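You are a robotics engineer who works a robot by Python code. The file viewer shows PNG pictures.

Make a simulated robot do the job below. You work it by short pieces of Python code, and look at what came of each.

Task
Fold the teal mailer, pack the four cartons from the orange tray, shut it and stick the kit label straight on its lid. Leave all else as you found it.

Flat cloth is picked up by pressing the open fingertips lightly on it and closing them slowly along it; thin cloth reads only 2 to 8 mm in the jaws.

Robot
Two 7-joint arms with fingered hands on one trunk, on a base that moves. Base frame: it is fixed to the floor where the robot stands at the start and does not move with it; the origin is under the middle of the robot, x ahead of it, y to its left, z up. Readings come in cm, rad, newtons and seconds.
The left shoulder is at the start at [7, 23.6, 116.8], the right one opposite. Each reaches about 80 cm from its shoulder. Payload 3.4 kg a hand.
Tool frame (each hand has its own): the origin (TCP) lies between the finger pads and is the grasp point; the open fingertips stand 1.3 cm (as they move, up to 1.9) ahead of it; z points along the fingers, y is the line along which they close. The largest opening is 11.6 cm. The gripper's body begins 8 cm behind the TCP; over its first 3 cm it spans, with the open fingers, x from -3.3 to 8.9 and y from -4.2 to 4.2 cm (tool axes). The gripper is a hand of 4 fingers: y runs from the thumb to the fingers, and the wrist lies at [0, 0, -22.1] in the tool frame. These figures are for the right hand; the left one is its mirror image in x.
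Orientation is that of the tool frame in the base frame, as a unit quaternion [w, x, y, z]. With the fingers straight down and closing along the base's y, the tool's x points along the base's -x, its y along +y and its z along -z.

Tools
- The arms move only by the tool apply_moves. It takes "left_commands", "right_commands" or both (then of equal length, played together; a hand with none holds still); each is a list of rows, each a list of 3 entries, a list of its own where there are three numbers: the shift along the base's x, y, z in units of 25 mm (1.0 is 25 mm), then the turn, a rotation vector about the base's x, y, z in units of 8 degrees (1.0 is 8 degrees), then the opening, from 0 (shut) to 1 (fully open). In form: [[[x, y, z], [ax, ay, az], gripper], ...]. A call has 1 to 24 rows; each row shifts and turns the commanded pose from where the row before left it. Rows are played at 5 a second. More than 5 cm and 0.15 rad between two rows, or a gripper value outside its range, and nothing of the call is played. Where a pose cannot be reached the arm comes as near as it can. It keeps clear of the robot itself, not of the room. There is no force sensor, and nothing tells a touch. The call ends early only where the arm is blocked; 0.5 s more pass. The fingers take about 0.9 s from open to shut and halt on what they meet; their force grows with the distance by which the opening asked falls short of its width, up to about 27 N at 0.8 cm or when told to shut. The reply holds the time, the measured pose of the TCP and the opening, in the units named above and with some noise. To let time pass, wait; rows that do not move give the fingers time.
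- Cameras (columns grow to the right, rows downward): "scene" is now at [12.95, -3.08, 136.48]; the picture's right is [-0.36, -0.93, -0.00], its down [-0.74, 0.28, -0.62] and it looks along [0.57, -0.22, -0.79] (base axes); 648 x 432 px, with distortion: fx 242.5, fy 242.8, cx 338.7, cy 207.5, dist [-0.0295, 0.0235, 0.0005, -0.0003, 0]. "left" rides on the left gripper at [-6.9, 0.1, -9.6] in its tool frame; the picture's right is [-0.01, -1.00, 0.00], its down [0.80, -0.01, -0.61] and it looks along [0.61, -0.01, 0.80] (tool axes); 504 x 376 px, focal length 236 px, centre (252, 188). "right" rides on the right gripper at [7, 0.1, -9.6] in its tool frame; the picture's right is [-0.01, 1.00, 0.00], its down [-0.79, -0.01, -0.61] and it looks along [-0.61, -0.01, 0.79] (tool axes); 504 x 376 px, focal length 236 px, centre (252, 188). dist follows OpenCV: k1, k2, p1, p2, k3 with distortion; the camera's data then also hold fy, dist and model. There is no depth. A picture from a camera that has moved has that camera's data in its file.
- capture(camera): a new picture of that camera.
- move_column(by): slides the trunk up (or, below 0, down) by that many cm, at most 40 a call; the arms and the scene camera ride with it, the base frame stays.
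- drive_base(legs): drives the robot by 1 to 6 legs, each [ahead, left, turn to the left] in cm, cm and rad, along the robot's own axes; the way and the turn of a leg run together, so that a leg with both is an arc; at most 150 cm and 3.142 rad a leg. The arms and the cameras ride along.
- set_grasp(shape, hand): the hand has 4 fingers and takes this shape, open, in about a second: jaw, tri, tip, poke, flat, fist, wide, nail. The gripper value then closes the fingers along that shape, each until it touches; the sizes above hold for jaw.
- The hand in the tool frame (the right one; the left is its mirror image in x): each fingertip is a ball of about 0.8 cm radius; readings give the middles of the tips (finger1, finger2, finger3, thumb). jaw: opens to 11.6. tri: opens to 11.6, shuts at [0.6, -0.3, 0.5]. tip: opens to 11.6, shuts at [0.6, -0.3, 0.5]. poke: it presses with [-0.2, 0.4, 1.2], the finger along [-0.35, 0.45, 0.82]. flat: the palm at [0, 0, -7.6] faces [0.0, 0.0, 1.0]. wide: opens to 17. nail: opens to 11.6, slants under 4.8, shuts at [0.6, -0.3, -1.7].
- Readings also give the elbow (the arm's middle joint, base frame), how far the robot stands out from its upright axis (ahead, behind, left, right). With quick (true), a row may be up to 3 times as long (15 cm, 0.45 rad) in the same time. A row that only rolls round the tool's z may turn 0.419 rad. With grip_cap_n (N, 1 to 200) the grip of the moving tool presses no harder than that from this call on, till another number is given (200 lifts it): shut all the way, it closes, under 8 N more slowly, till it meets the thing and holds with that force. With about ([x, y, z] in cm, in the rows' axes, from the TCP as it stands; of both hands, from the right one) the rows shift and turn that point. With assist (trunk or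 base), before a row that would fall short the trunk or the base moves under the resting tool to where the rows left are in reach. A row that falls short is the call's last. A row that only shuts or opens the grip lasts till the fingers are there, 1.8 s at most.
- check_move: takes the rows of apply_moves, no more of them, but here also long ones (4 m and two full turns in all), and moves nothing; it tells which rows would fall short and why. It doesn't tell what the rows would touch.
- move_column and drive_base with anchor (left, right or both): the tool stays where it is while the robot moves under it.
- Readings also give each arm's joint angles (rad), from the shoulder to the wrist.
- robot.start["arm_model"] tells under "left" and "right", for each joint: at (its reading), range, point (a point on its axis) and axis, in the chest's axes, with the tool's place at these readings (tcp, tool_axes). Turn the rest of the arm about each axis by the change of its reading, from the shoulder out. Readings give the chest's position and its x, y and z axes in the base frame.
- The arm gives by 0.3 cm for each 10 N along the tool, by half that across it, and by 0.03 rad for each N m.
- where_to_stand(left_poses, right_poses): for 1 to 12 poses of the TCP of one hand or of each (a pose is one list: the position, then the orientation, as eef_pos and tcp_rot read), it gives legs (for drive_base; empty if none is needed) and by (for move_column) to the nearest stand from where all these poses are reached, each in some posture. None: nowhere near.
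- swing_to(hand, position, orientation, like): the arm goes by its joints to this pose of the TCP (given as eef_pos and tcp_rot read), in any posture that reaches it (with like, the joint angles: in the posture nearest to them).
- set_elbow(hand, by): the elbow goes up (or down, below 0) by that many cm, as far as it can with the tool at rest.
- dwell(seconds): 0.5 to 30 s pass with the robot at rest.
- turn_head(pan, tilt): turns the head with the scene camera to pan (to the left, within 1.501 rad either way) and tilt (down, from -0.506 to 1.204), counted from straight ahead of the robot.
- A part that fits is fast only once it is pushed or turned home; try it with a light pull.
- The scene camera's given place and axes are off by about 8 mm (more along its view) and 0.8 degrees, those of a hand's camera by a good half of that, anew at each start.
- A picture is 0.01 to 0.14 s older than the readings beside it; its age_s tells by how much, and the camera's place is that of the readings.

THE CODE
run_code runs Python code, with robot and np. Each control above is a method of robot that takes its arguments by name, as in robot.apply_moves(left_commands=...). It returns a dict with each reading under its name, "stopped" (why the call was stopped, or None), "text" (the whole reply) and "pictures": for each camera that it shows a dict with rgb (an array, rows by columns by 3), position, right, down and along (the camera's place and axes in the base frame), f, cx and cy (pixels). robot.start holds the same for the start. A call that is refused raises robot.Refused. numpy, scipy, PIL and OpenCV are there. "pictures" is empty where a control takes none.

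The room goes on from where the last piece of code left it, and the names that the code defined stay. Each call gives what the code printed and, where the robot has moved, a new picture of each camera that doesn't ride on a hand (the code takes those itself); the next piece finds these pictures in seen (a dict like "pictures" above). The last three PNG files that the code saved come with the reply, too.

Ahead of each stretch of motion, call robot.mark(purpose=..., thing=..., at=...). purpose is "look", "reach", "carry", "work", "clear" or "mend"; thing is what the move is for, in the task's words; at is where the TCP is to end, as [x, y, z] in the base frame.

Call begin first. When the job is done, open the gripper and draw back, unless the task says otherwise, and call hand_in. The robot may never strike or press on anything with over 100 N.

Request:
begin()

```text
The code runs in /workdir/runs/start0.
t: 0.0
left_eef_pos: [48.76, 7.43, 103.61]
left_tcp_rot: [-0.001, 0.0, 1.0, 0.001]
left_gripper_width: 11.58
left_shape: jaw
left_fingertips: [[-1.97, 6.58, 0.57], [1.92, 6.63, 0.6], [1.9, -6.6, 0.45], [-1.87, -6.65, 0.56]]
left_joint angles: [1.606, 0.442, -1.342, 1.548, -1.546, 1.813, -0.457]
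left_elbow: [32.74, 33.01, 118.62]
right_eef_pos: [36.51, -40.24, 106.6]
right_tcp_rot: [0.0, -0.001, 1.0, 0.001]
right_gripper_width: 11.6
right_shape: jaw
right_fingertips: [[1.84, 6.64, 0.51], [-1.94, 6.56, 0.56], [-1.91, -6.67, 0.47], [1.9, -6.47, 0.55]]
right_joint angles: [0.314, 1.801, -0.045, 2.021, -1.251, 1.716, 2.002]
right_elbow: [7.76, -50.32, 123.82]
trunk travel left (down, up): [-67.5, 26.5]
robot x, y, heading: [0.08, -0.29, 0.0]
stands out: [58.3, 26.3, 39.5, 57.3]
chest position: [0.21, -0.13, 116.8]
chest axes: [[1.0, 0.0, -0.0024], [0.0, 1.0, 0.0012], [0.0024, -0.0012, 1.0]]
head pan, tilt: [-0.367, 0.906]
at 0 s; pictures: scene
```

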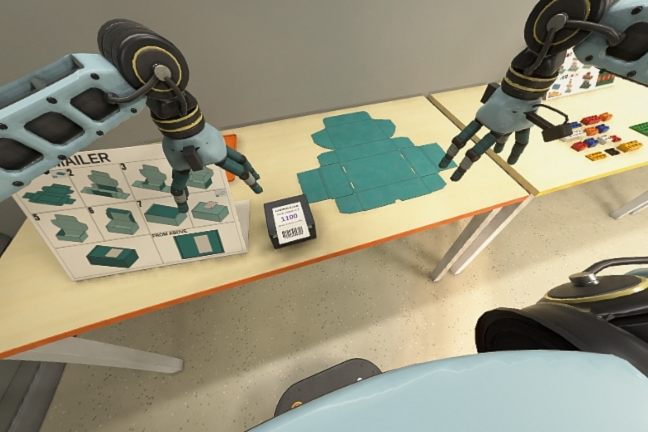

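```python
import numpy as np, cv2
from PIL import Image
print(robot.start.keys())
print(robot.start['text'])
print(robot.start['arm_model'])
def save(p,name,s=2):
    im=Image.fromarray(p['rgb']); im=im.resize((im.width*s,im.height*s),Image.LANCZOS); im.save(name)
P={}
for c in ['scene','left','right']:
    r=robot.capture(camera=c); p=r['pictures'][c]; P[c]=p
    print(c,{k:v for k,v in p.items() if k!='rgb'})
    save(p,c+'.png')
print([x for x in dir(robot) if not x.startswith('_')])
```

```text
dict_keys(['stopped', 'text', 't', 'left_eef_pos', 'left_tcp_rot', 'left_gripper_width', 'left_shape', 'left_fingertips', 'left_joint angles', 'left_elbow', 'right_eef_pos', 'right_tcp_rot', 'right_gripper_width', 'right_shape', 'right_fingertips', 'right_joint angles', 'right_elbow', 'trunk travel left (down, up)', 'robot x, y, heading', 'stands out', 'chest position', 'chest axes', 'head pan, tilt', 'pictures', 'arm_model'])
t: 0.0
left_eef_pos: [48.76, 7.43, 103.61]
left_tcp_rot: [-0.001, 0.0, 1.0, 0.001]
left_gripper_width: 11.58
left_shape: jaw
left_fingertips: [[-1.97, 6.58, 0.57], [1.92, 6.63, 0.6], [1.9, -6.6, 0.45], [-1.87, -6.65, 0.56]]
left_joint angles: [1.606, 0.442, -1.342, 1.548, -1.546, 1.813, -0.457]
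left_elbow: [32.74, 33.01, 118.62]
right_eef_pos: [36.51, -40.24, 106.6]
right_tcp_rot: [0.0, -0.001, 1.0, 0.001]
right_gripper_width: 11.6
right_shape: jaw
right_fingertips: [[1.84, 6.64, 0.51], [-1.94, 6.56, 0.56], [-1.91, -6.67, 0.47], [1.9, -6.47, 0.55]]
right_joint angles: [0.314, 1.801, -0.045, 2.021, -1.251, 1.716, 2.002]
right_elbow: [7.76, -50.32, 123.82]
trunk travel left (down, up): [-67.5, 26.5]
robot x, y, heading: [0.08, -0.29, 0.0]
stands out: [58.3, 26.3, 39.5, 57.3]
chest position: [0.21, -0.13, 116.8]
chest axes: [[1.0, 0.0, -0.0024], [0.0, 1.0, 0.0012], [0.0024, -0.0012, 1.0]]
head pan, tilt: [-0.367, 0.906]
{'left': {'at': [1.60535, 0.44104, -1.34268, 1.54793, -1.54549, 1.8134, -0.45728], 'range': [[-1.15192, 2.96706], [-0.40143, 2.56563], [-2.56563, 2.56563], [0.03491, 2.51327], [-2.86234, 2.86234], [-2.00713, 2.00713], [-3.00197, 3.00197]], 'point': [[6.72, 17.06, 0.01], [6.72, 23.75, 0.0], [14.13, 27.25, 0.27], [32.6, 32.89, 1.59], [39.32, 25.72, 4.03], [48.15, 7.75, 9.05], [48.17, 7.75, 3.55]], 'axis': [[0.0, -1.0, 0.0012], [-0.0369, 0.0012, 0.9993], [-0.9037, -0.4268, -0.0329], [0.1324, -0.2056, -0.9696], [-0.4278, 0.8706, -0.243], [0.8972, 0.4416, 0.0028], [-0.0037, 0.0013, 1.0]], 'slides': [False, False, False, False, False, False, False], 'tcp': [48.23, 7.72, -13.1], 'tool_axes': [[-1.0, -0.0001, -0.0037], [-0.0001, 1.0, -0.0013], [0.0037, -0.0013, -1.0]]}, 'right': {'at': [0.31451, 1.80188, -0.04608, 2.02179, -1.25053, 1.71496, 2.00259], 'range': [[-1.15192, 2.96706], [-0.40143, 2.56563], [-2.56563, 2.56563], [0.03491, 2.51327], [-2.86234, 2.86234], [-2.00713, 2.00713], [-3.00197, 3.00197]], 'point': [[6.72, -16.78, 0.04], [6.72, -23.47, 0.05], [6.13, -31.46, 1.85], [7.53, -50.12, 6.81], [17.27, -48.61, 9.13], [35.8, -40.05, 12.15], [35.82, -40.05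, 6.65]], 'axis': [[0.0, -1.0, 0.0012], [-0.9502, -0.0004, -0.3116], [-0.0714, -0.9732, 0.2188], [-0.2592, 0.2299, 0.9381], [0.898, 0.415, 0.1464], [-0.4191, 0.9079, -0.0028], [0.0037, -0.0014, -1.0]], 'slides': [False, False, False, False, False, False, False], 'tcp': [35.88, -40.08, -9.99], 'tool_axes': [[-1.0, -0.0007, -0.0037], [-0.0007, 1.0, -0.0014], [0.0037, -0.0014, -1.0]]}}
scene {'position': array([ 12.95,  -3.08, 136.48]), 'right': array([-3.584e-01, -9.336e-01, -2.000e-04]), 'down': array([-0.736 ,  0.2827, -0.6152]), 'along': array([ 0.5744, -0.2203, -0.7884]), 'f': 242.5, 'cx': 338.7, 'cy': 207.5, 'fy': 242.8, 'dist': array([-0.0295,  0.0235,  0.0005, -0.0003,  0.    ]), 'model': 'radial', 'age_s': 0.048}
left {'position': array([ 55.72,   7.59, 113.07]), 'right': array([ 0.0087, -1.    , -0.0012]), 'down': array([-0.7931, -0.0077,  0.609 ]), 'along': array([-0.609 , -0.0044, -0.7931]), 'f': 236.4, 'cx': 252.0, 'cy': 188.0, 'age_s': 0.035}
right {'position': array([ 29.38, -40.24, 116.11]), 'right': array([0.0077, 1.    , 0.0016]), 'down': array([ 0.7951, -0.0071,  0.6065]), 'along': array([ 0.6065, -0.0034, -0.7952]), 'f': 236.4, 'cx': 252.0, 'cy': 188.0, 'age_s': 0.047}
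['Refused', 'start']
at 0 s; pictures: scene.png, left.png, right.png
```

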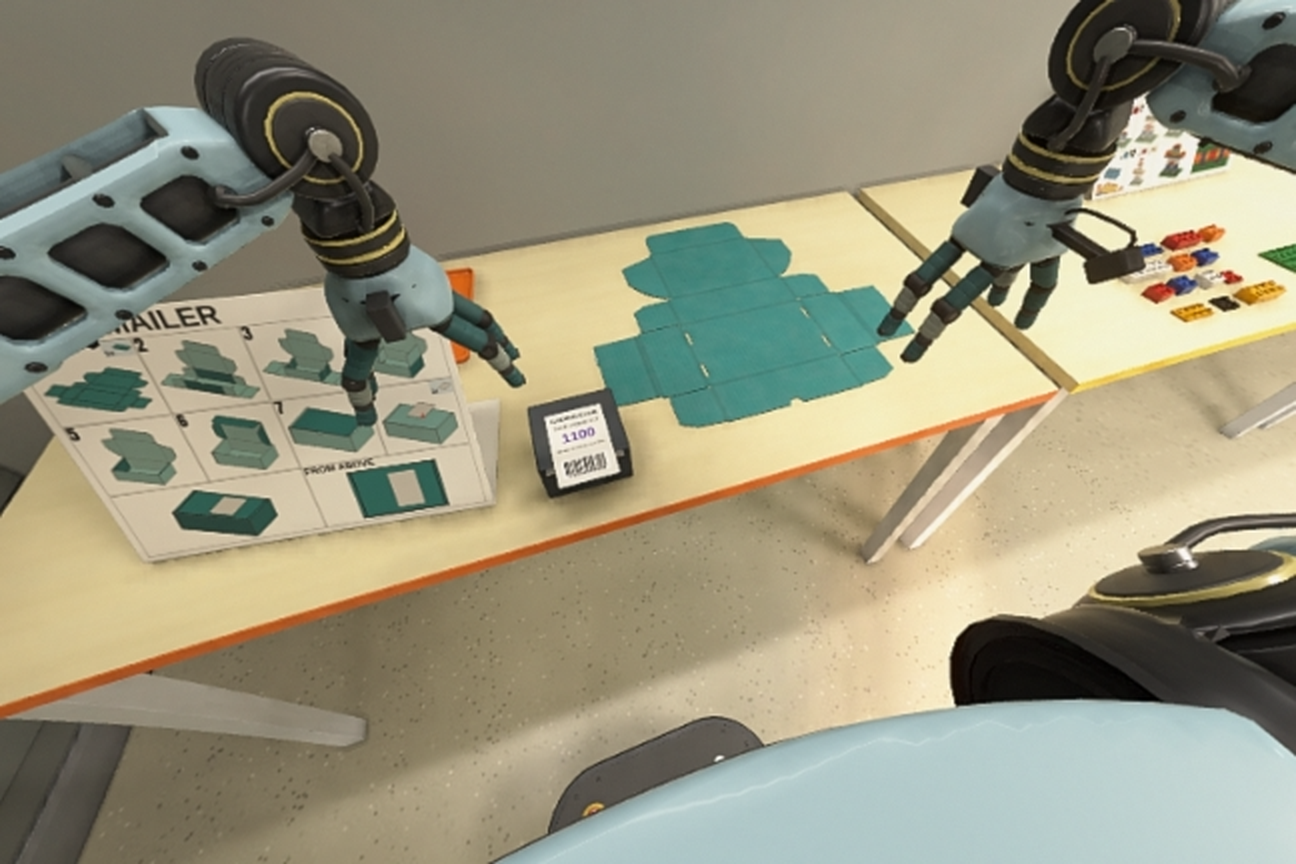

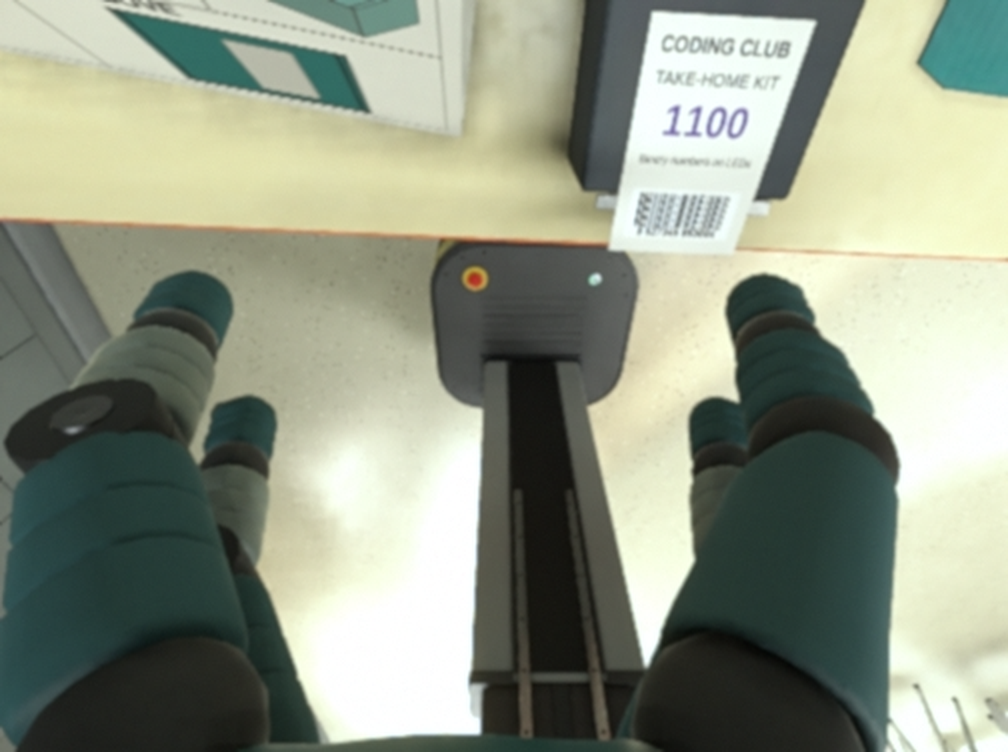

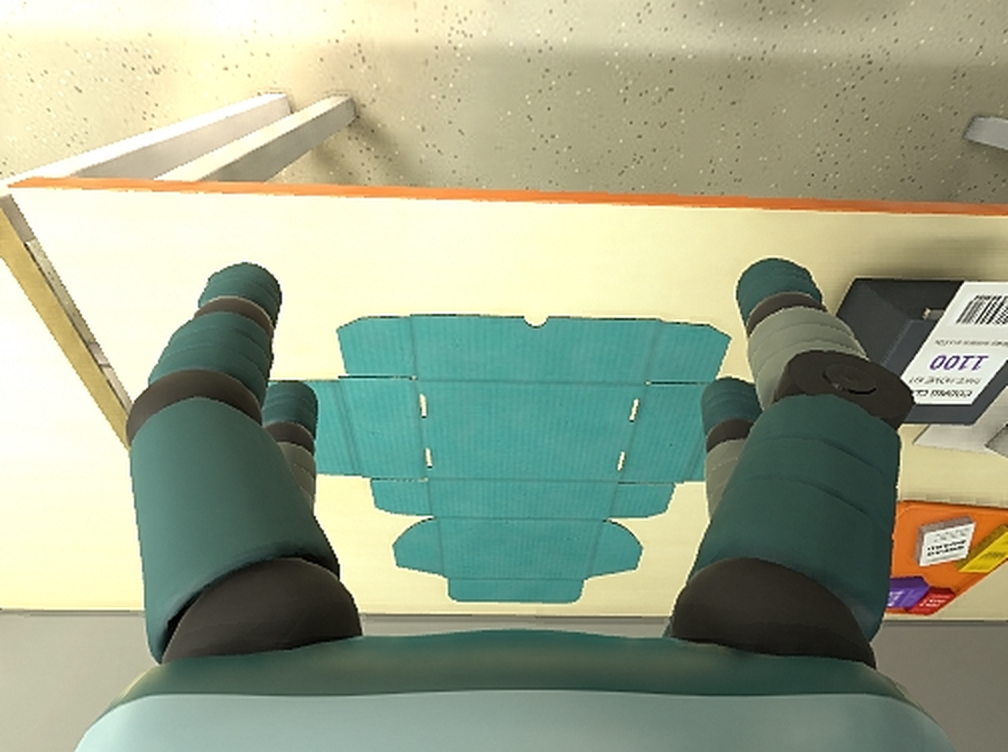

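```python
def cap(c,n=1):
    ps=[robot.capture(camera=c)['pictures'][c] for i in range(n)]
    p=dict(ps[0]); 
    p['rgb']=np.mean([q['rgb'].astype(float) for q in ps],0).round().astype(np.uint8)
    for k in ['position','right','down','along']: p[k]=np.mean([q[k] for q in ps],0)
    return p
def crop(p,box,name,s=5):
    im=Image.fromarray(p['rgb']).crop(box); im=im.resize((im.width*s,im.height*s),Image.BICUBIC); im.save(name)
def Kof(p):
    K=np.array([[p['f'],0,p['cx']],[0,p.get('fy',p['f']),p['cy']],[0,0,1.]]); d=np.array(p.get('dist',np.zeros(5)),float)
    return K,d
def Rof(p):
    R=np.array([p['right'],p['down'],p['along']],float); u,s,v=np.linalg.svd(R); return u@v
def ray(p,u,v):
    K,d=Kof(p); x=cv2.undistortPoints(np.array([[[u,v]]],float),K,d)[0,0]
    r=Rof(p).T@np.array([x[0],x[1],1]); return r/np.linalg.norm(r)
def onz(p,u,v,z):
    r=ray(p,u,v); o=np.array(p['position']); return o+r*(z-o[2])/r[2]
def proj(p,X):
    X=np.atleast_2d(np.array(X,float)); K,d=Kof(p); Xc=(X-p['position'])@Rof(p).T
    return cv2.projectPoints(Xc,np.zeros(3),np.zeros(3),K,d)[0][:,0]
def tri(*obs):
    A=np.zeros((3,3));b=np.zeros(3)
    for p,u,v in obs:
        r=ray(p,u,v);M=np.eye(3)-np.outer(r,r);A+=M;b+=M@p['position']
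    X=np.linalg.solve(A,b)
    return X,[np.round(proj(p,X)[0]-[u,v],1) for p,u,v in obs]
S0=cap('scene',6);R0=cap('right',6);L0=cap('left',4)
crop(S0,(0,130,270,300),'a.png',5)
crop(S0,(270,95,480,230),'b.png',6)
crop(R0,(130,140,380,310),'c.png',5)
```

```text
at 0 s; pictures: a.png, b.png, c.png
```

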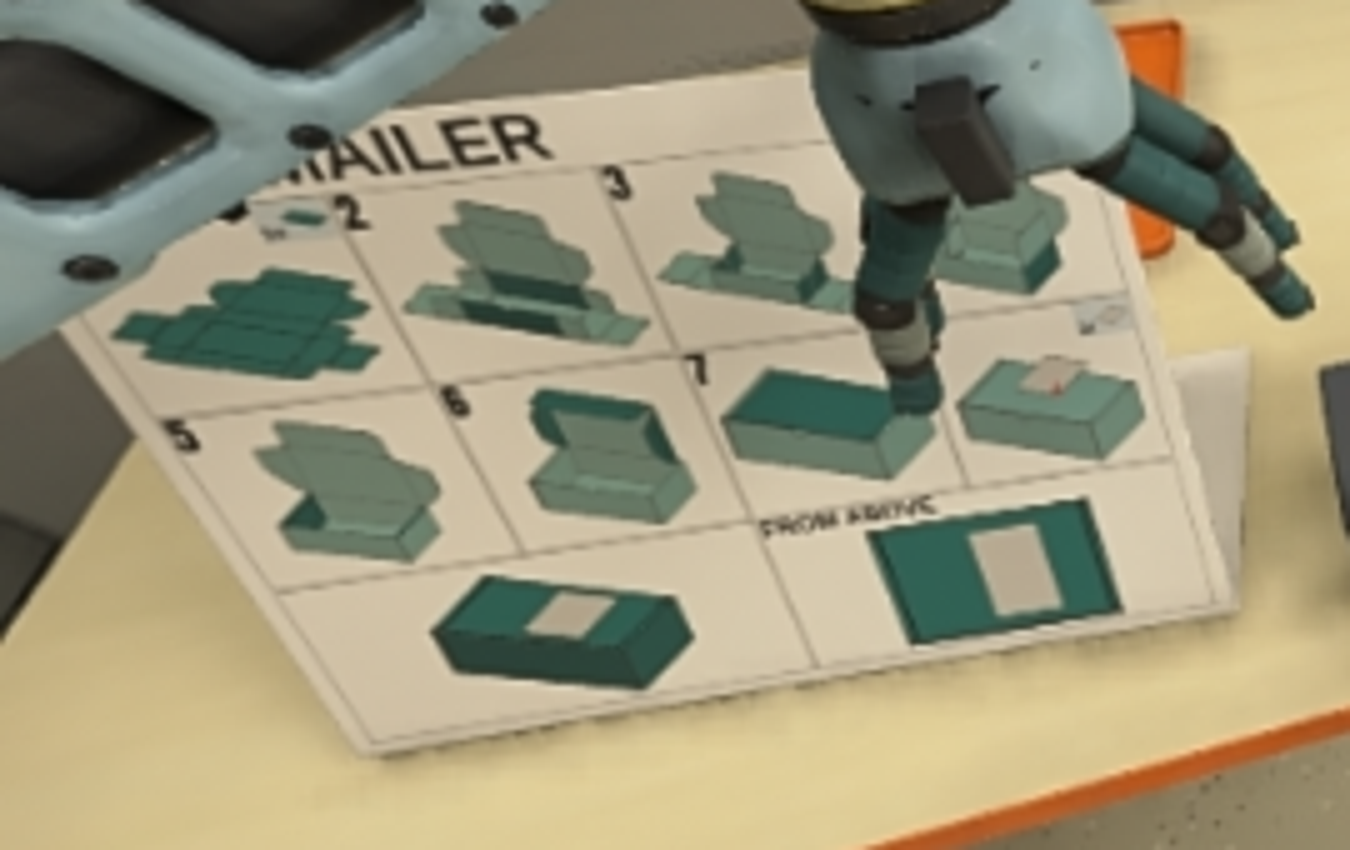

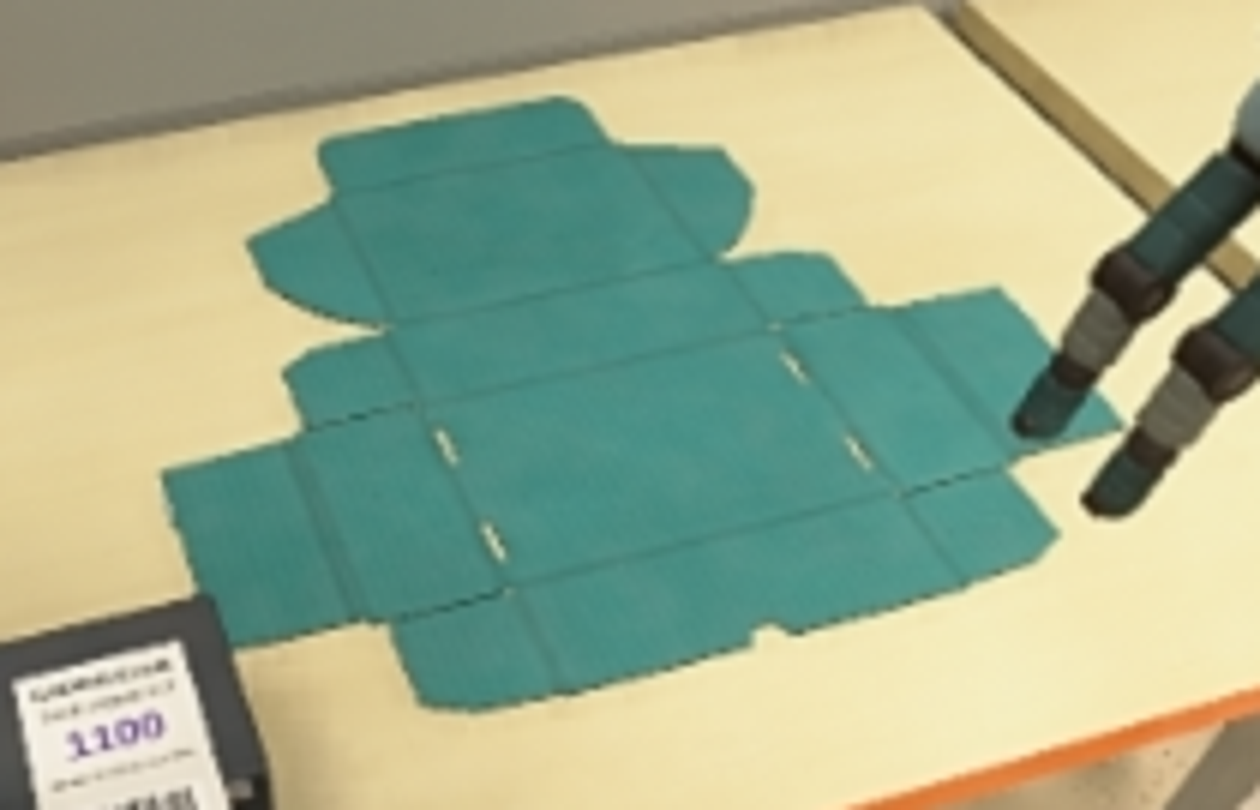

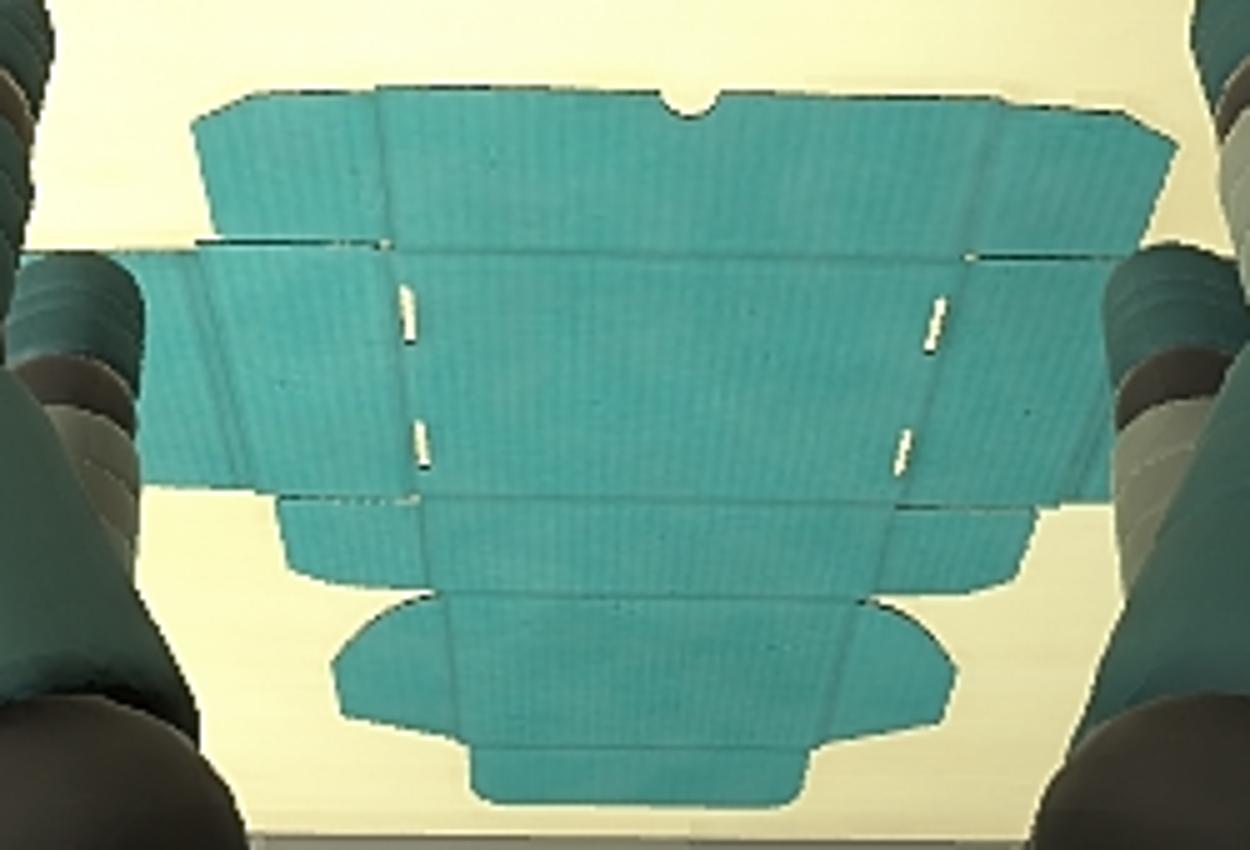

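```python
def cp(p,box,s,x,y): return (p,box[0]+(x+.5)/s-.5,box[1]+(y+.5)/s-.5)
sb=lambda x,y:cp(S0,(270,95),6,x,y); rb=lambda x,y:cp(R0,(130,140),5,x,y)
pairs={'FL':((511,592),(970,258)),'FR':((897,493),(385,245)),'BL':((416,402),(897,507)),'BR':((775,326),(415,497)),
'lidhL':((385,328),(868,598)),'lidhR':((722,260),(437,594)),'notch':((770,626),(690,118)),'earFR':((1058,534),(192,123)),'dustL':((247,241),(942,722)),'dustR':((724,150),(342,715)),'slotFL':((494,541),(935,324)),'slotFR':((858,452),(407,313)),'slotBL':((446,447),(903,452)),'slotBR':((794,368),(422,444))}
for k,(a,b) in pairs.items():
    X,e=tri(sb(*a),rb(*b)); print(k,X.round(2),e)
```

```text
FL [ 58.68 -26.04  78.73] [array([-0.1, -0.3]), array([-0. , -0.6])]
FR [ 58.01 -49.5   78.42] [array([-0.1, -0.4]), array([-0. , -0.8])]
BL [ 74.4  -26.75  78.51] [array([0. , 0.2]), array([-0. ,  0.3])]
BR [ 72.43 -49.75  79.22] [array([-0. , -0.1]), array([ 0. , -0.2])]
lidhL [ 81.29 -27.33  78.7 ] [array([0. , 0.2]), array([-0. ,  0.3])]
lidhR [ 78.52 -49.19  80.14] [array([ 0. , -0.2]), array([ 0.1, -0.3])]
notch [ 51.7  -37.53  79.01] [array([-0.3, -0.8]), array([-0.1, -1.4])]
earFR [ 51.98 -55.85  78.7 ] [array([-0.3, -0.6]), array([-0.2, -1.2])]
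dustL [ 92.4  -21.81  79.1 ] [array([0. , 0.2]), array([-0. ,  0.3])]
dustR [ 89.92 -55.63  79.79] [array([ 0. , -0.1]), array([ 0.1, -0.2])]
slotFL [ 62.58 -26.75  78.4 ] [array([-0. , -0.1]), array([ 0. , -0.2])]
slotFR [ 61.35 -48.94  78.76] [array([-0.1, -0.3]), array([ 0. , -0.6])]
slotBL [ 70.34 -27.03  78.51] [array([-0. , -0.1]), array([ 0. , -0.2])]
slotBR [ 68.88 -49.06  79.03] [array([-0. , -0.4]), array([ 0.1, -0.7])]
at 0 s; pictures: none, as the robot has not moved
```

```python
from PIL import ImageDraw
def top(p,z,x0,x1,y0,y1,s=14,name=None,grid=5,marks=None):
    # image up = +x, image right = -y
    H=int((x1-x0)*s);W=int((y1-y0)*s)
    xs=x1-(np.arange(H)+.5)/s; ys=y1-(np.arange(W)+.5)/s
    X,Y=np.meshgrid(xs,ys,indexing='ij');Pn=np.stack([X,Y,np.full_like(X,z)],-1).reshape(-1,3)
    K,d=Kof(p);Xc=(Pn-p['position'])@Rof(p).T
    x=Xc[:,0]/Xc[:,2];y=Xc[:,1]/Xc[:,2];r2=x*x+y*y
    k=1+d[0]*r2+d[1]*r2**2+d[4]*r2**3
    xd=x*k+2*d[2]*x*y+d[3]*(r2+2*x*x);yd=y*k+d[2]*(r2+2*y*y)+2*d[3]*x*y
    u=K[0,0]*xd+K[0,2];v=K[1,1]*yd+K[1,2];u[Xc[:,2]<0]=-10
    im=cv2.remap(p['rgb'],u.reshape(H,W).astype(np.float32),v.reshape(H,W).astype(np.float32),cv2.INTER_CUBIC)
    raw=im.copy()
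    I=Image.fromarray(im);D=ImageDraw.Draw(I)
    if grid:
        for gx in np.arange(np.ceil(x0/grid)*grid,x1,grid):
            D.text((2,(x1-gx)*s-5),str(int(gx)),fill=(255,0,0))
            for gy in np.arange(np.ceil(y0/grid)*grid,y1,grid):
                a,b=(y1-gy)*s,(x1-gx)*s; D.line([a-3,b,a+3,b],fill=(255,0,0));D.line([a,b-3,a,b+3],fill=(255,0,0))
        for gy in np.arange(np.ceil(y0/grid)*grid,y1,grid): D.text(((y1-gy)*s-8,2),str(int(gy)),fill=(255,0,0))
    if name: I.save(name)
    return raw
top(S0,78.7,35,110,-80,10,14,'a.png');top(R0,78.7,35,110,-80,10,14,'b.png');
crop(R0,(400,120,504,330),'c.png',5)
```

```text
at 0 s; pictures: a.png, b.png, c.png
```

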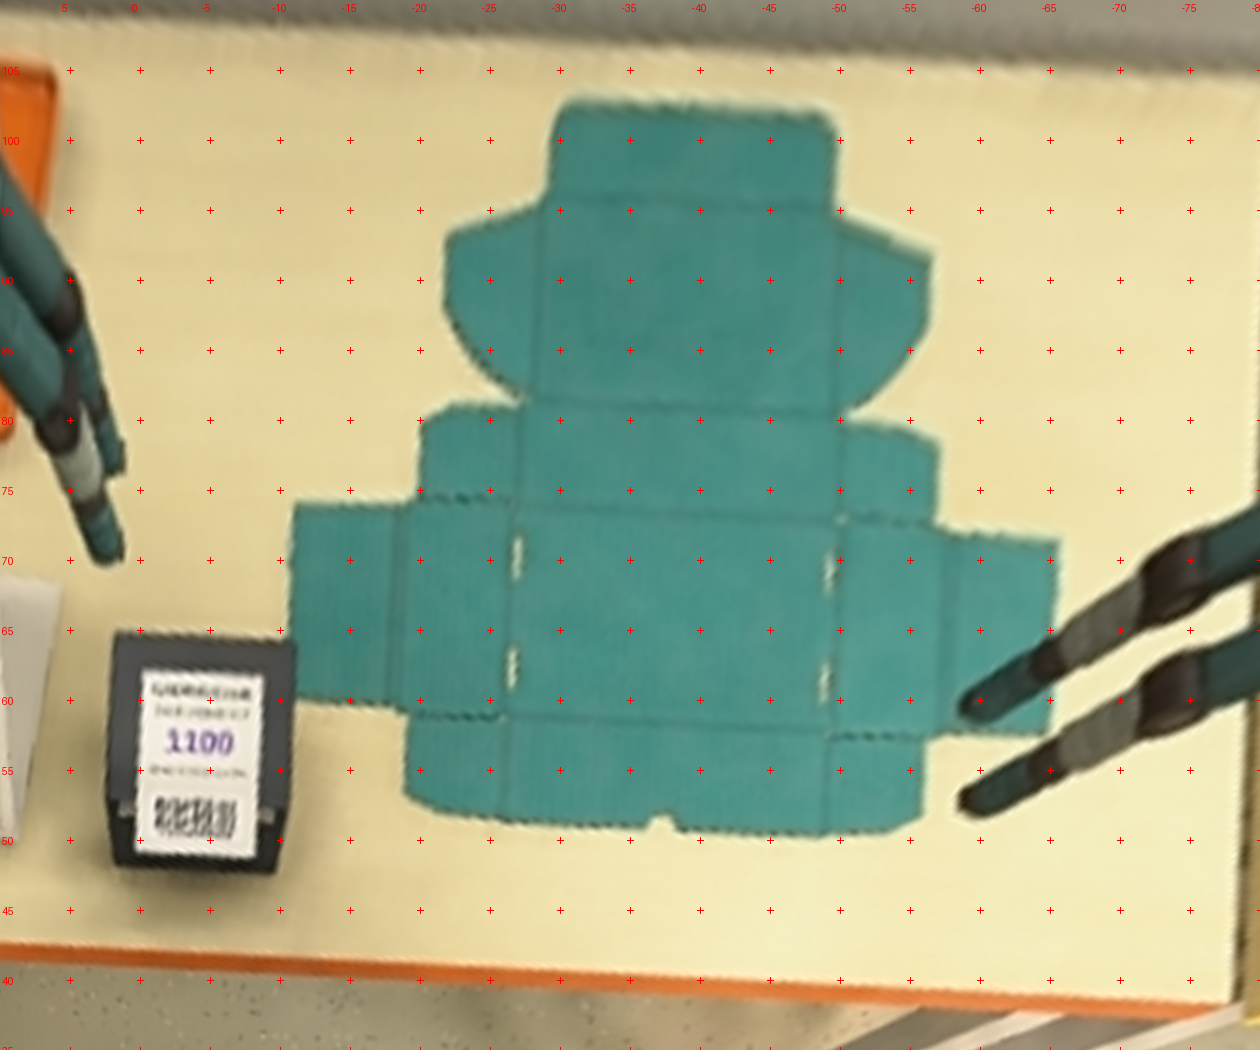

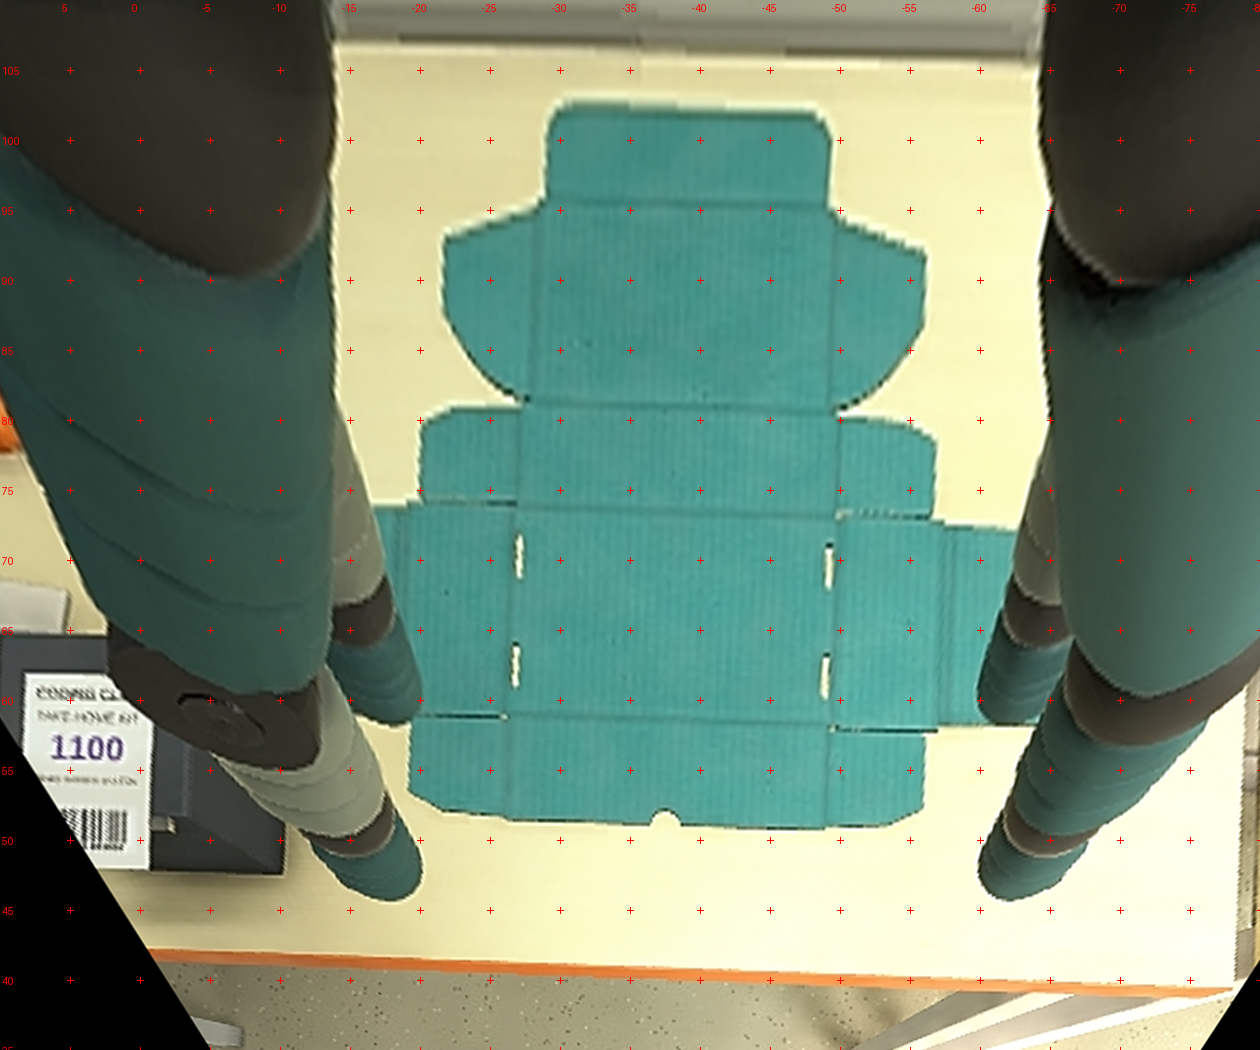

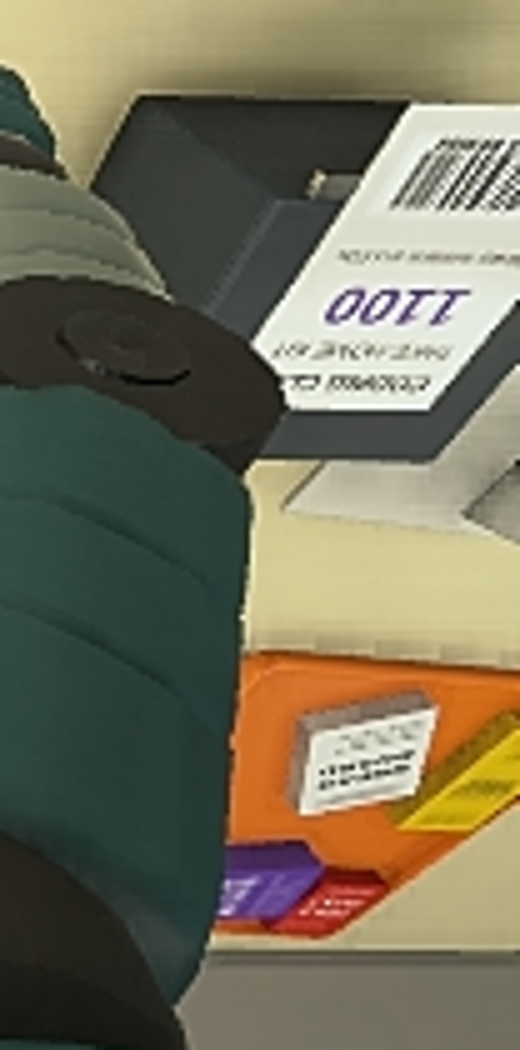

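```python
crop(S0,(215,120,330,260),'a.png',8)
crop(L0,(200,0,504,190),'b.png',4)
crop(S0,(425,60,580,190),'c.png',8)
def f2(p,x,y): return (p,(x+.5)/2-.5,(y+.5)/2-.5)
print('label far-right corner',tri(f2(S0,601,403),f2(L0,816,19)))
print('label far-left corner',tri(f2(S0,544,416),f2(L0,651,11),cp(R0,(400,120),5,432,410)))
print('label near-right',tri(f2(S0,619,473),f2(L0,735,253),cp(R0,(400,120),5,410,101)))
print('label near-left',tri(f2(S0,558,488),f2(L0,609,249)))
print('card bottom right',tri(f2(S0,495,503),f2(L0,461,135)))
print(onz(S0,247.5,251.5,78.5),onz(S0,73,281,78.5))
```

```text
label far-right corner (array([55.89743104, -7.84362247, 84.87758039]), [array([-1.5,  1.8]), array([ 8.1, -3.3])])
label far-left corner (array([5.62187802e+01, 3.77542871e-02, 8.52049353e+01]), [array([-2. ,  1.9]), array([ 8.9, -4.7]), array([ 0.8, -0.2])])
label near-right (array([44.42389724, -7.22233514, 85.0913384 ]), [array([-0.7,  0.9]), array([ 4.4, -2.9]), array([ 2.6, -1.5])])
label near-left (array([44.62918673,  0.58878443, 85.71268976]), [array([-2.3,  1.5]), array([ 5.3, -1.1])])
card bottom right (array([49.59363947,  9.52457682, 79.24624391]), [array([-3.4,  1.3]), array([ 6.7, -1.2])])
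[50.03927034  8.74403648 78.5       ] [57.27198375 49.65329653 78.5       ]
at 0 s; pictures: a.png, b.png, c.png
```

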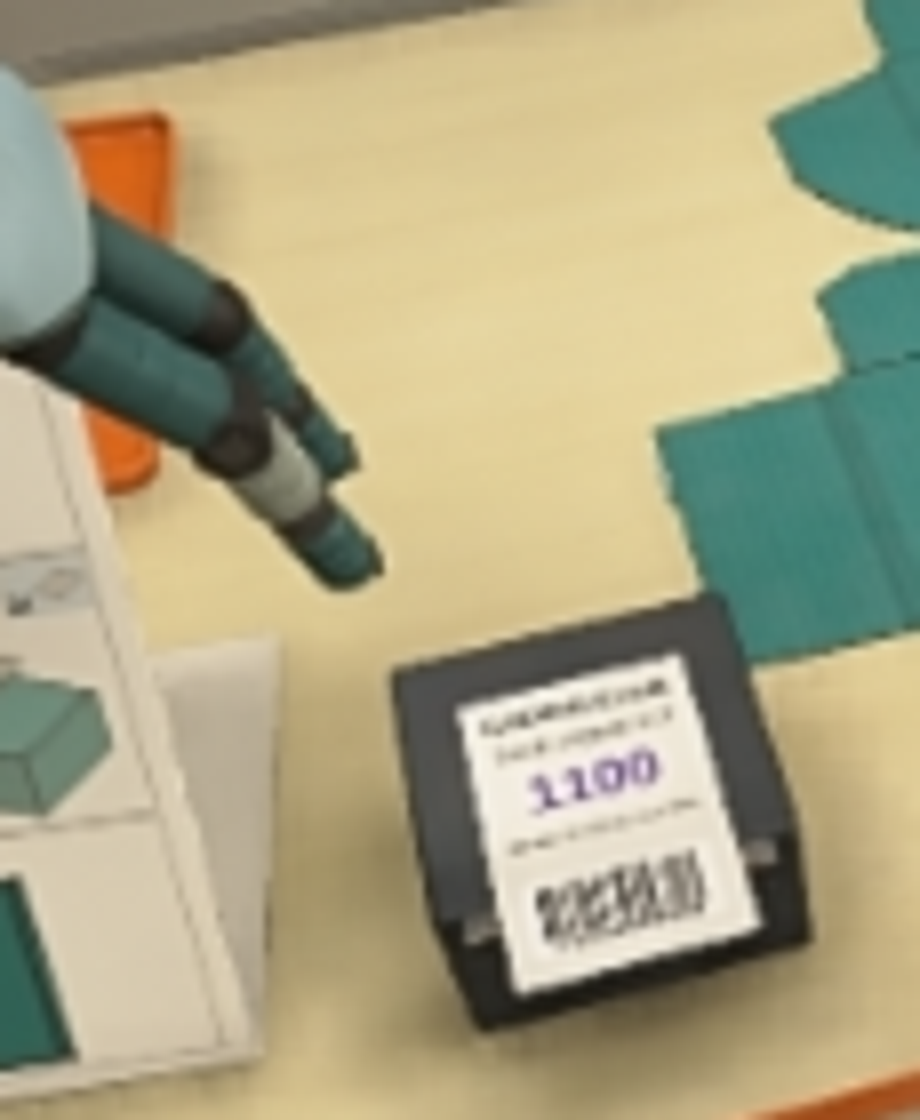

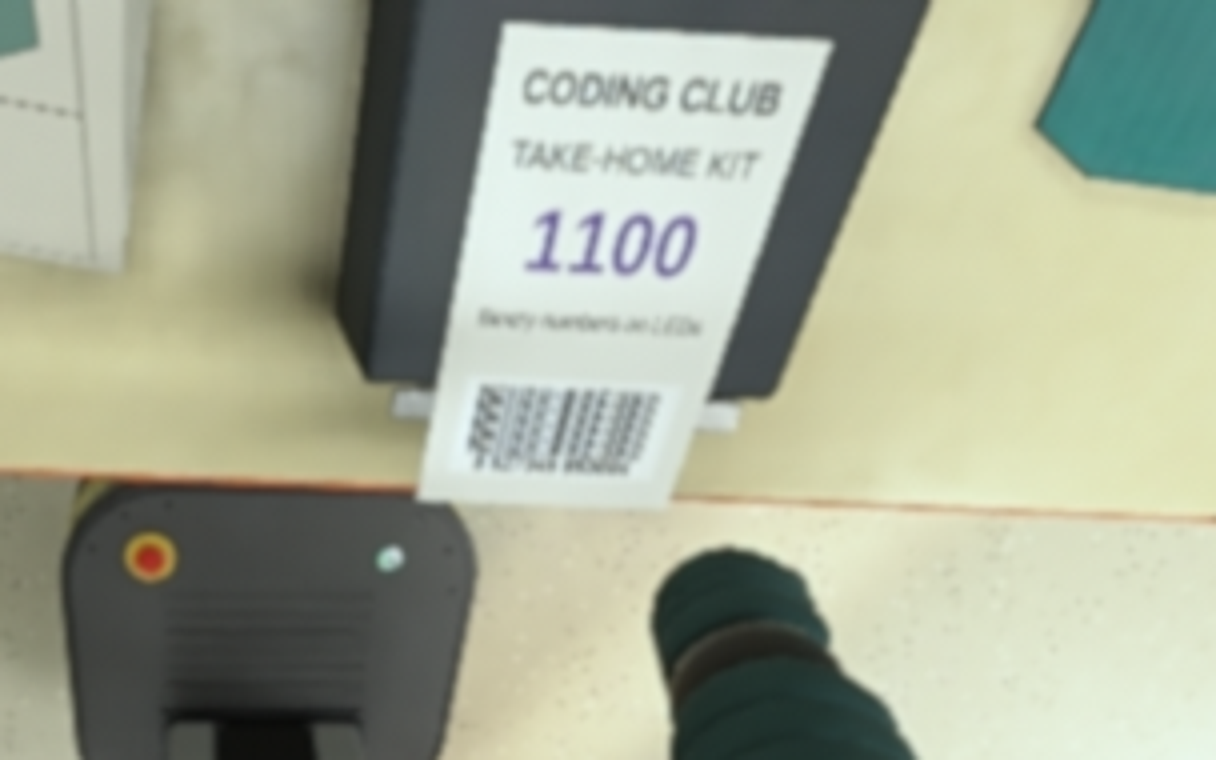

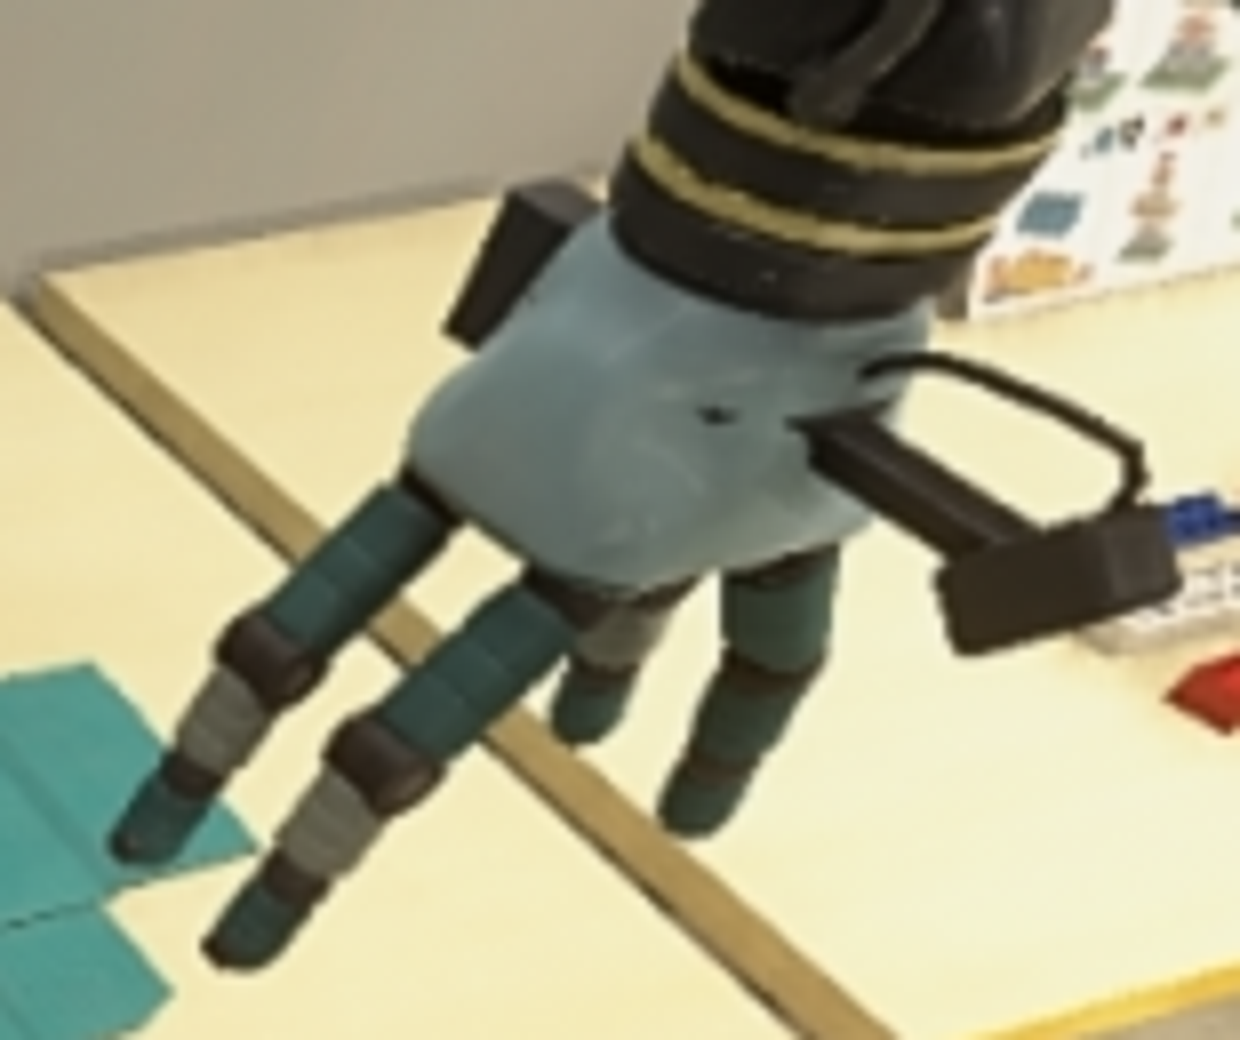

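```python
from scipy.spatial.transform import Rotation as Rot, Slerp
from scipy.optimize import least_squares
AM=robot.start['arm_model']
def q2R(q): return Rot.from_quat([q[1],q[2],q[3],q[0]]).as_matrix()
def R2q(R):
    q=Rot.from_matrix(R).as_quat(); return [float(q[3]),float(q[0]),float(q[1]),float(q[2])]
def rotm(ax,a):
    ax=np.array(ax,float); ax=ax/np.linalg.norm(ax); K=np.array([[0,-ax[2],ax[1]],[ax[2],0,-ax[0]],[-ax[1],ax[0],0]])
    return np.eye(3)+np.sin(a)*K+(1-np.cos(a))*K@K
Rx=lambda d:rotm([1,0,0],np.radians(d));Ry=lambda d:rotm([0,1,0],np.radians(d));Rz=lambda d:rotm([0,0,1],np.radians(d))
def fk(h,q):
    m=AM[h];R=np.eye(3);t=np.zeros(3);pts=[];axs=[]
    for i in range(7):
        p=np.array(m['point'][i]);pts.append(R@p+t);axs.append(R@np.array(m['axis'][i]))
        Ri=rotm(m['axis'][i],q[i]-m['at'][i]); t=t+R@(p-Ri@p); R=R@Ri
    return R@np.array(m['tcp'])+t, R@np.array(m['tool_axes']).T, np.array(pts),np.array(axs)
def ik(h,P,R,q0,w=0.02,it=80):
    lo,hi=np.array(AM[h]['range']).T; q=np.array(q0,float)
    mid=(lo+hi)/2
    for k in range(it):
        p,Rc,pts,axs=fk(h,q); e=np.r_[(P-p)/20,Rot.from_matrix(R@Rc.T).as_rotvec()]
        J=np.vstack([np.cross(axs,p-pts).T/20,axs.T])
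        Ji=J.T@np.linalg.inv(J@J.T+1e-3*np.eye(6))
        g=-w*((q-mid)/(hi-lo)*2)**5*5
        dq=Ji@e+(np.eye(7)-Ji@J)@g
        n=np.abs(dq).max(); 
        if n>0.3:dq*=0.3/n
        q=np.clip(q+dq,lo,hi)
        if n<1e-4:break
    p,Rc,pts,axs=fk(h,q)
    return q,np.linalg.norm(P-p),np.degrees(Rot.from_matrix(R@Rc.T).magnitude()),pts
DOWN=np.diag([-1.,1,-1])   # right hand: camera toward robot
DOWNL=np.diag([1.,-1,-1])  # left hand: camera toward robot
for h in ['left','right']:
    print(h,fk(h,AM[h]['at'])[0], np.linalg.norm(np.diff(np.array(AM[h]['point'])[[1,3,5]],axis=0),axis=1))
M0=np.array([66.1,-38.1,78.7])
for rx,cz in [(15,116.8),(20,116.8),(20,125)]:
  ch=np.array([rx,-38,cz]);print('stand',ch)
  for nm,h,P,R in [('holdL','left',M0+[0,6,1.3],Rx(-20)@DOWNL),('front scoop','right',M0+[-15,-4,2],Ry(-45)@Rz(90)@DOWN),('front scoop2','right',M0+[-15,-4,2],Ry(-45)@Rz(-90)@DOWN),('front up','right',M0+[-6,-4,6],Rz(90)@DOWN),('side scoop','right',M0+[0,-27,2],Rx(45)@DOWN),('back ear scoop','right',M0+[11,-18,2],Rx(45)@DOWN),('roll','right',M0+[0,-11,3],DOWN),('rollL','left',M0+[0,11,3],DOWNL),('scoopL','left',M0+[0,27,2],Rx(-45)@DOWNL)]:
    q,e,a,pts=ik(h,P-ch,R,AM[h]['at']); print(' ',nm,q.round(2),round(e,1),round(a,1),'elbow',(pts[3]+ch).round(0),'wrist',(pts[5]+ch).round(0))
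```

```text
left [ 48.23   7.72 -13.1 ] [27.49258264 30.48727111]
right [ 35.88 -40.08  -9.99] [27.50593027 30.48136152]
stand [ 15.  -38.  116.8]
  holdL [ 1.24  0.51 -1.6   1.38 -1.58  1.07 -3.  ] 0.0 51.7 elbow [ 46.  -3. 109.] wrist [ 66. -25. 101.]
  front scoop [-1.15  2.57  0.77  2.45 -2.71  1.69  2.65] 24.1 36.2 elbow [ 44. -75. 125.] wrist [ 42. -50. 107.]
  front scoop2 [-1.15 -0.4  -0.65  2.41 -2.86  0.64  2.53] 14.5 39.3 elbow [  0. -49. 105.] wrist [ 30. -45.  98.]
  front up [-1.15  2.57  0.94  1.71 -1.32  0.99  1.25] 12.9 18.2 elbow [ 45. -74. 125.] wrist [ 63. -53. 114.]
  side scoop [-1.15  2.52  0.23  1.16  0.38  1.05  0.81] 11.4 11.7 elbow [ 43. -77. 124.] wrist [ 68. -81. 106.]
  back ear scoop [-1.15  2.57  0.43  0.83  0.36  1.1   1.03] 25.1 24.5 elbow [ 44. -75. 124.] wrist [ 73. -80. 117.]
  roll [-1.15  2.57  0.79  1.5  -1.19  0.91  2.51] 13.1 17.0 elbow [ 45. -75. 125.] wrist [ 68. -59. 112.]
  rollL [ 1.29  0.47 -1.58  1.39 -1.79  1.4   2.52] 0.0 0.0 elbow [ 46.  -5. 110.] wrist [ 66. -27. 104.]
  scoopL [ 0.59  0.71 -0.47  1.09 -1.53  1.52 -3.  ] 0.0 100.4 elbow [ 36.   3. 100.] wrist [66.  5. 96.]
stand [ 20.  -38.  116.8]
  holdL [ 1.34  0.62 -1.77  1.64 -1.59  0.96 -3.  ] 0.0 41.8 elbow [ 50.  -1. 111.] wrist [ 66. -25. 101.]
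  front scoop [ 1.44  0.07 -2.33  2.28 -2.72  1.73  2.49] 0.0 0.0 elbow [ 54. -61. 111.] wrist [ 35. -42.  96.]
  front scoop2 [-1.15 -0.4  -0.69  2.28 -2.86  0.11  1.73] 12.6 42.1 elbow [  5. -49. 105.] wrist [ 34. -41.  97.]
  front up [-1.15  2.57  0.94  1.89 -1.42  0.98  1.42] 10.4 16.0 elbow [ 50. -74. 125.] wrist [ 63. -51. 112.]
  side scoop [ 0.51  1.   -0.7   1.37 -1.23  1.31  1.55] 0.0 0.0 elbow [ 37. -83. 104.] wrist [ 66. -81.  96.]
  back ear scoop [-1.15  2.57  0.41  1.05  0.34  0.98  0.99] 18.2 17.9 elbow [ 49. -75. 124.] wrist [ 77. -77. 111.]
  roll [-1.15  2.57  0.78  1.71 -1.31  0.88  2.68] 9.3 12.9 elbow [ 49. -75. 125.] wrist [ 68. -56. 109.]
  rollL [ 1.22  0.58 -1.54  1.65 -1.87  1.44  2.66] 0.0 0.0 elbow [ 50.  -2. 109.] wrist [ 66. -27. 104.]
  scoopL [ 0.33  0.79 -0.3   1.38 -1.53  1.51 -3.  ] 0.0 95.8 elbow [36.  5. 99.] wrist [66.  5. 96.]
stand [ 20 -38 125]
  holdL [ 1.22  0.51 -1.87  1.43 -1.59  0.8  -3.  ] 0.0 47.1 elbow [ 50.  -3. 116.] wrist [ 66. -25. 101.]
  front scoop [ 1.24  0.03 -2.45  2.02 -2.86  1.63  2.51] 0.4 1.0 elbow [ 52. -61. 114.] wrist [ 35. -42.  96.]
  front scoop2 [-1.15 -0.4  -0.26  2.07 -2.86  0.28  2.06] 7.9 23.3 elbow [  5. -50. 112.] wrist [ 29. -48.  93.]
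  front up [-1.15  2.57  0.82  1.85 -1.56  0.81  1.51] 17.4 22.9 elbow [ 50. -75. 133.] wrist [ 64. -53. 117.]
  side scoop [ 0.5   0.83 -0.76  1.08 -1.28  1.27  1.35] 0.0 0.0 elbow [ 38. -80. 109.] wrist [ 66. -81.  96.]
  back ear scoop [-1.15  2.57  0.35  1.03  0.5   0.94  0.8 ] 27.7 26.5 elbow [ 49. -76. 132.] wrist [ 77. -78. 119.]
  roll [-1.15  2.57  0.68  1.65 -1.39  0.7   2.74] 17.4 21.0 elbow [ 49. -75. 133.] wrist [ 69. -59. 116.]
  rollL [ 1.01  0.5  -1.49  1.48 -2.04  1.35  2.58] 0.0 0.0 elbow [ 48.  -4. 112.] wrist [ 66. -27. 104.]
  scoopL [ 0.38  0.7  -0.44  1.11 -1.53  1.39 -3.  ] 0.0 108.1 elbow [ 37.   2. 106.] wrist [66.  5. 96.]
at 0 s; pictures: none, as the robot has not moved
```

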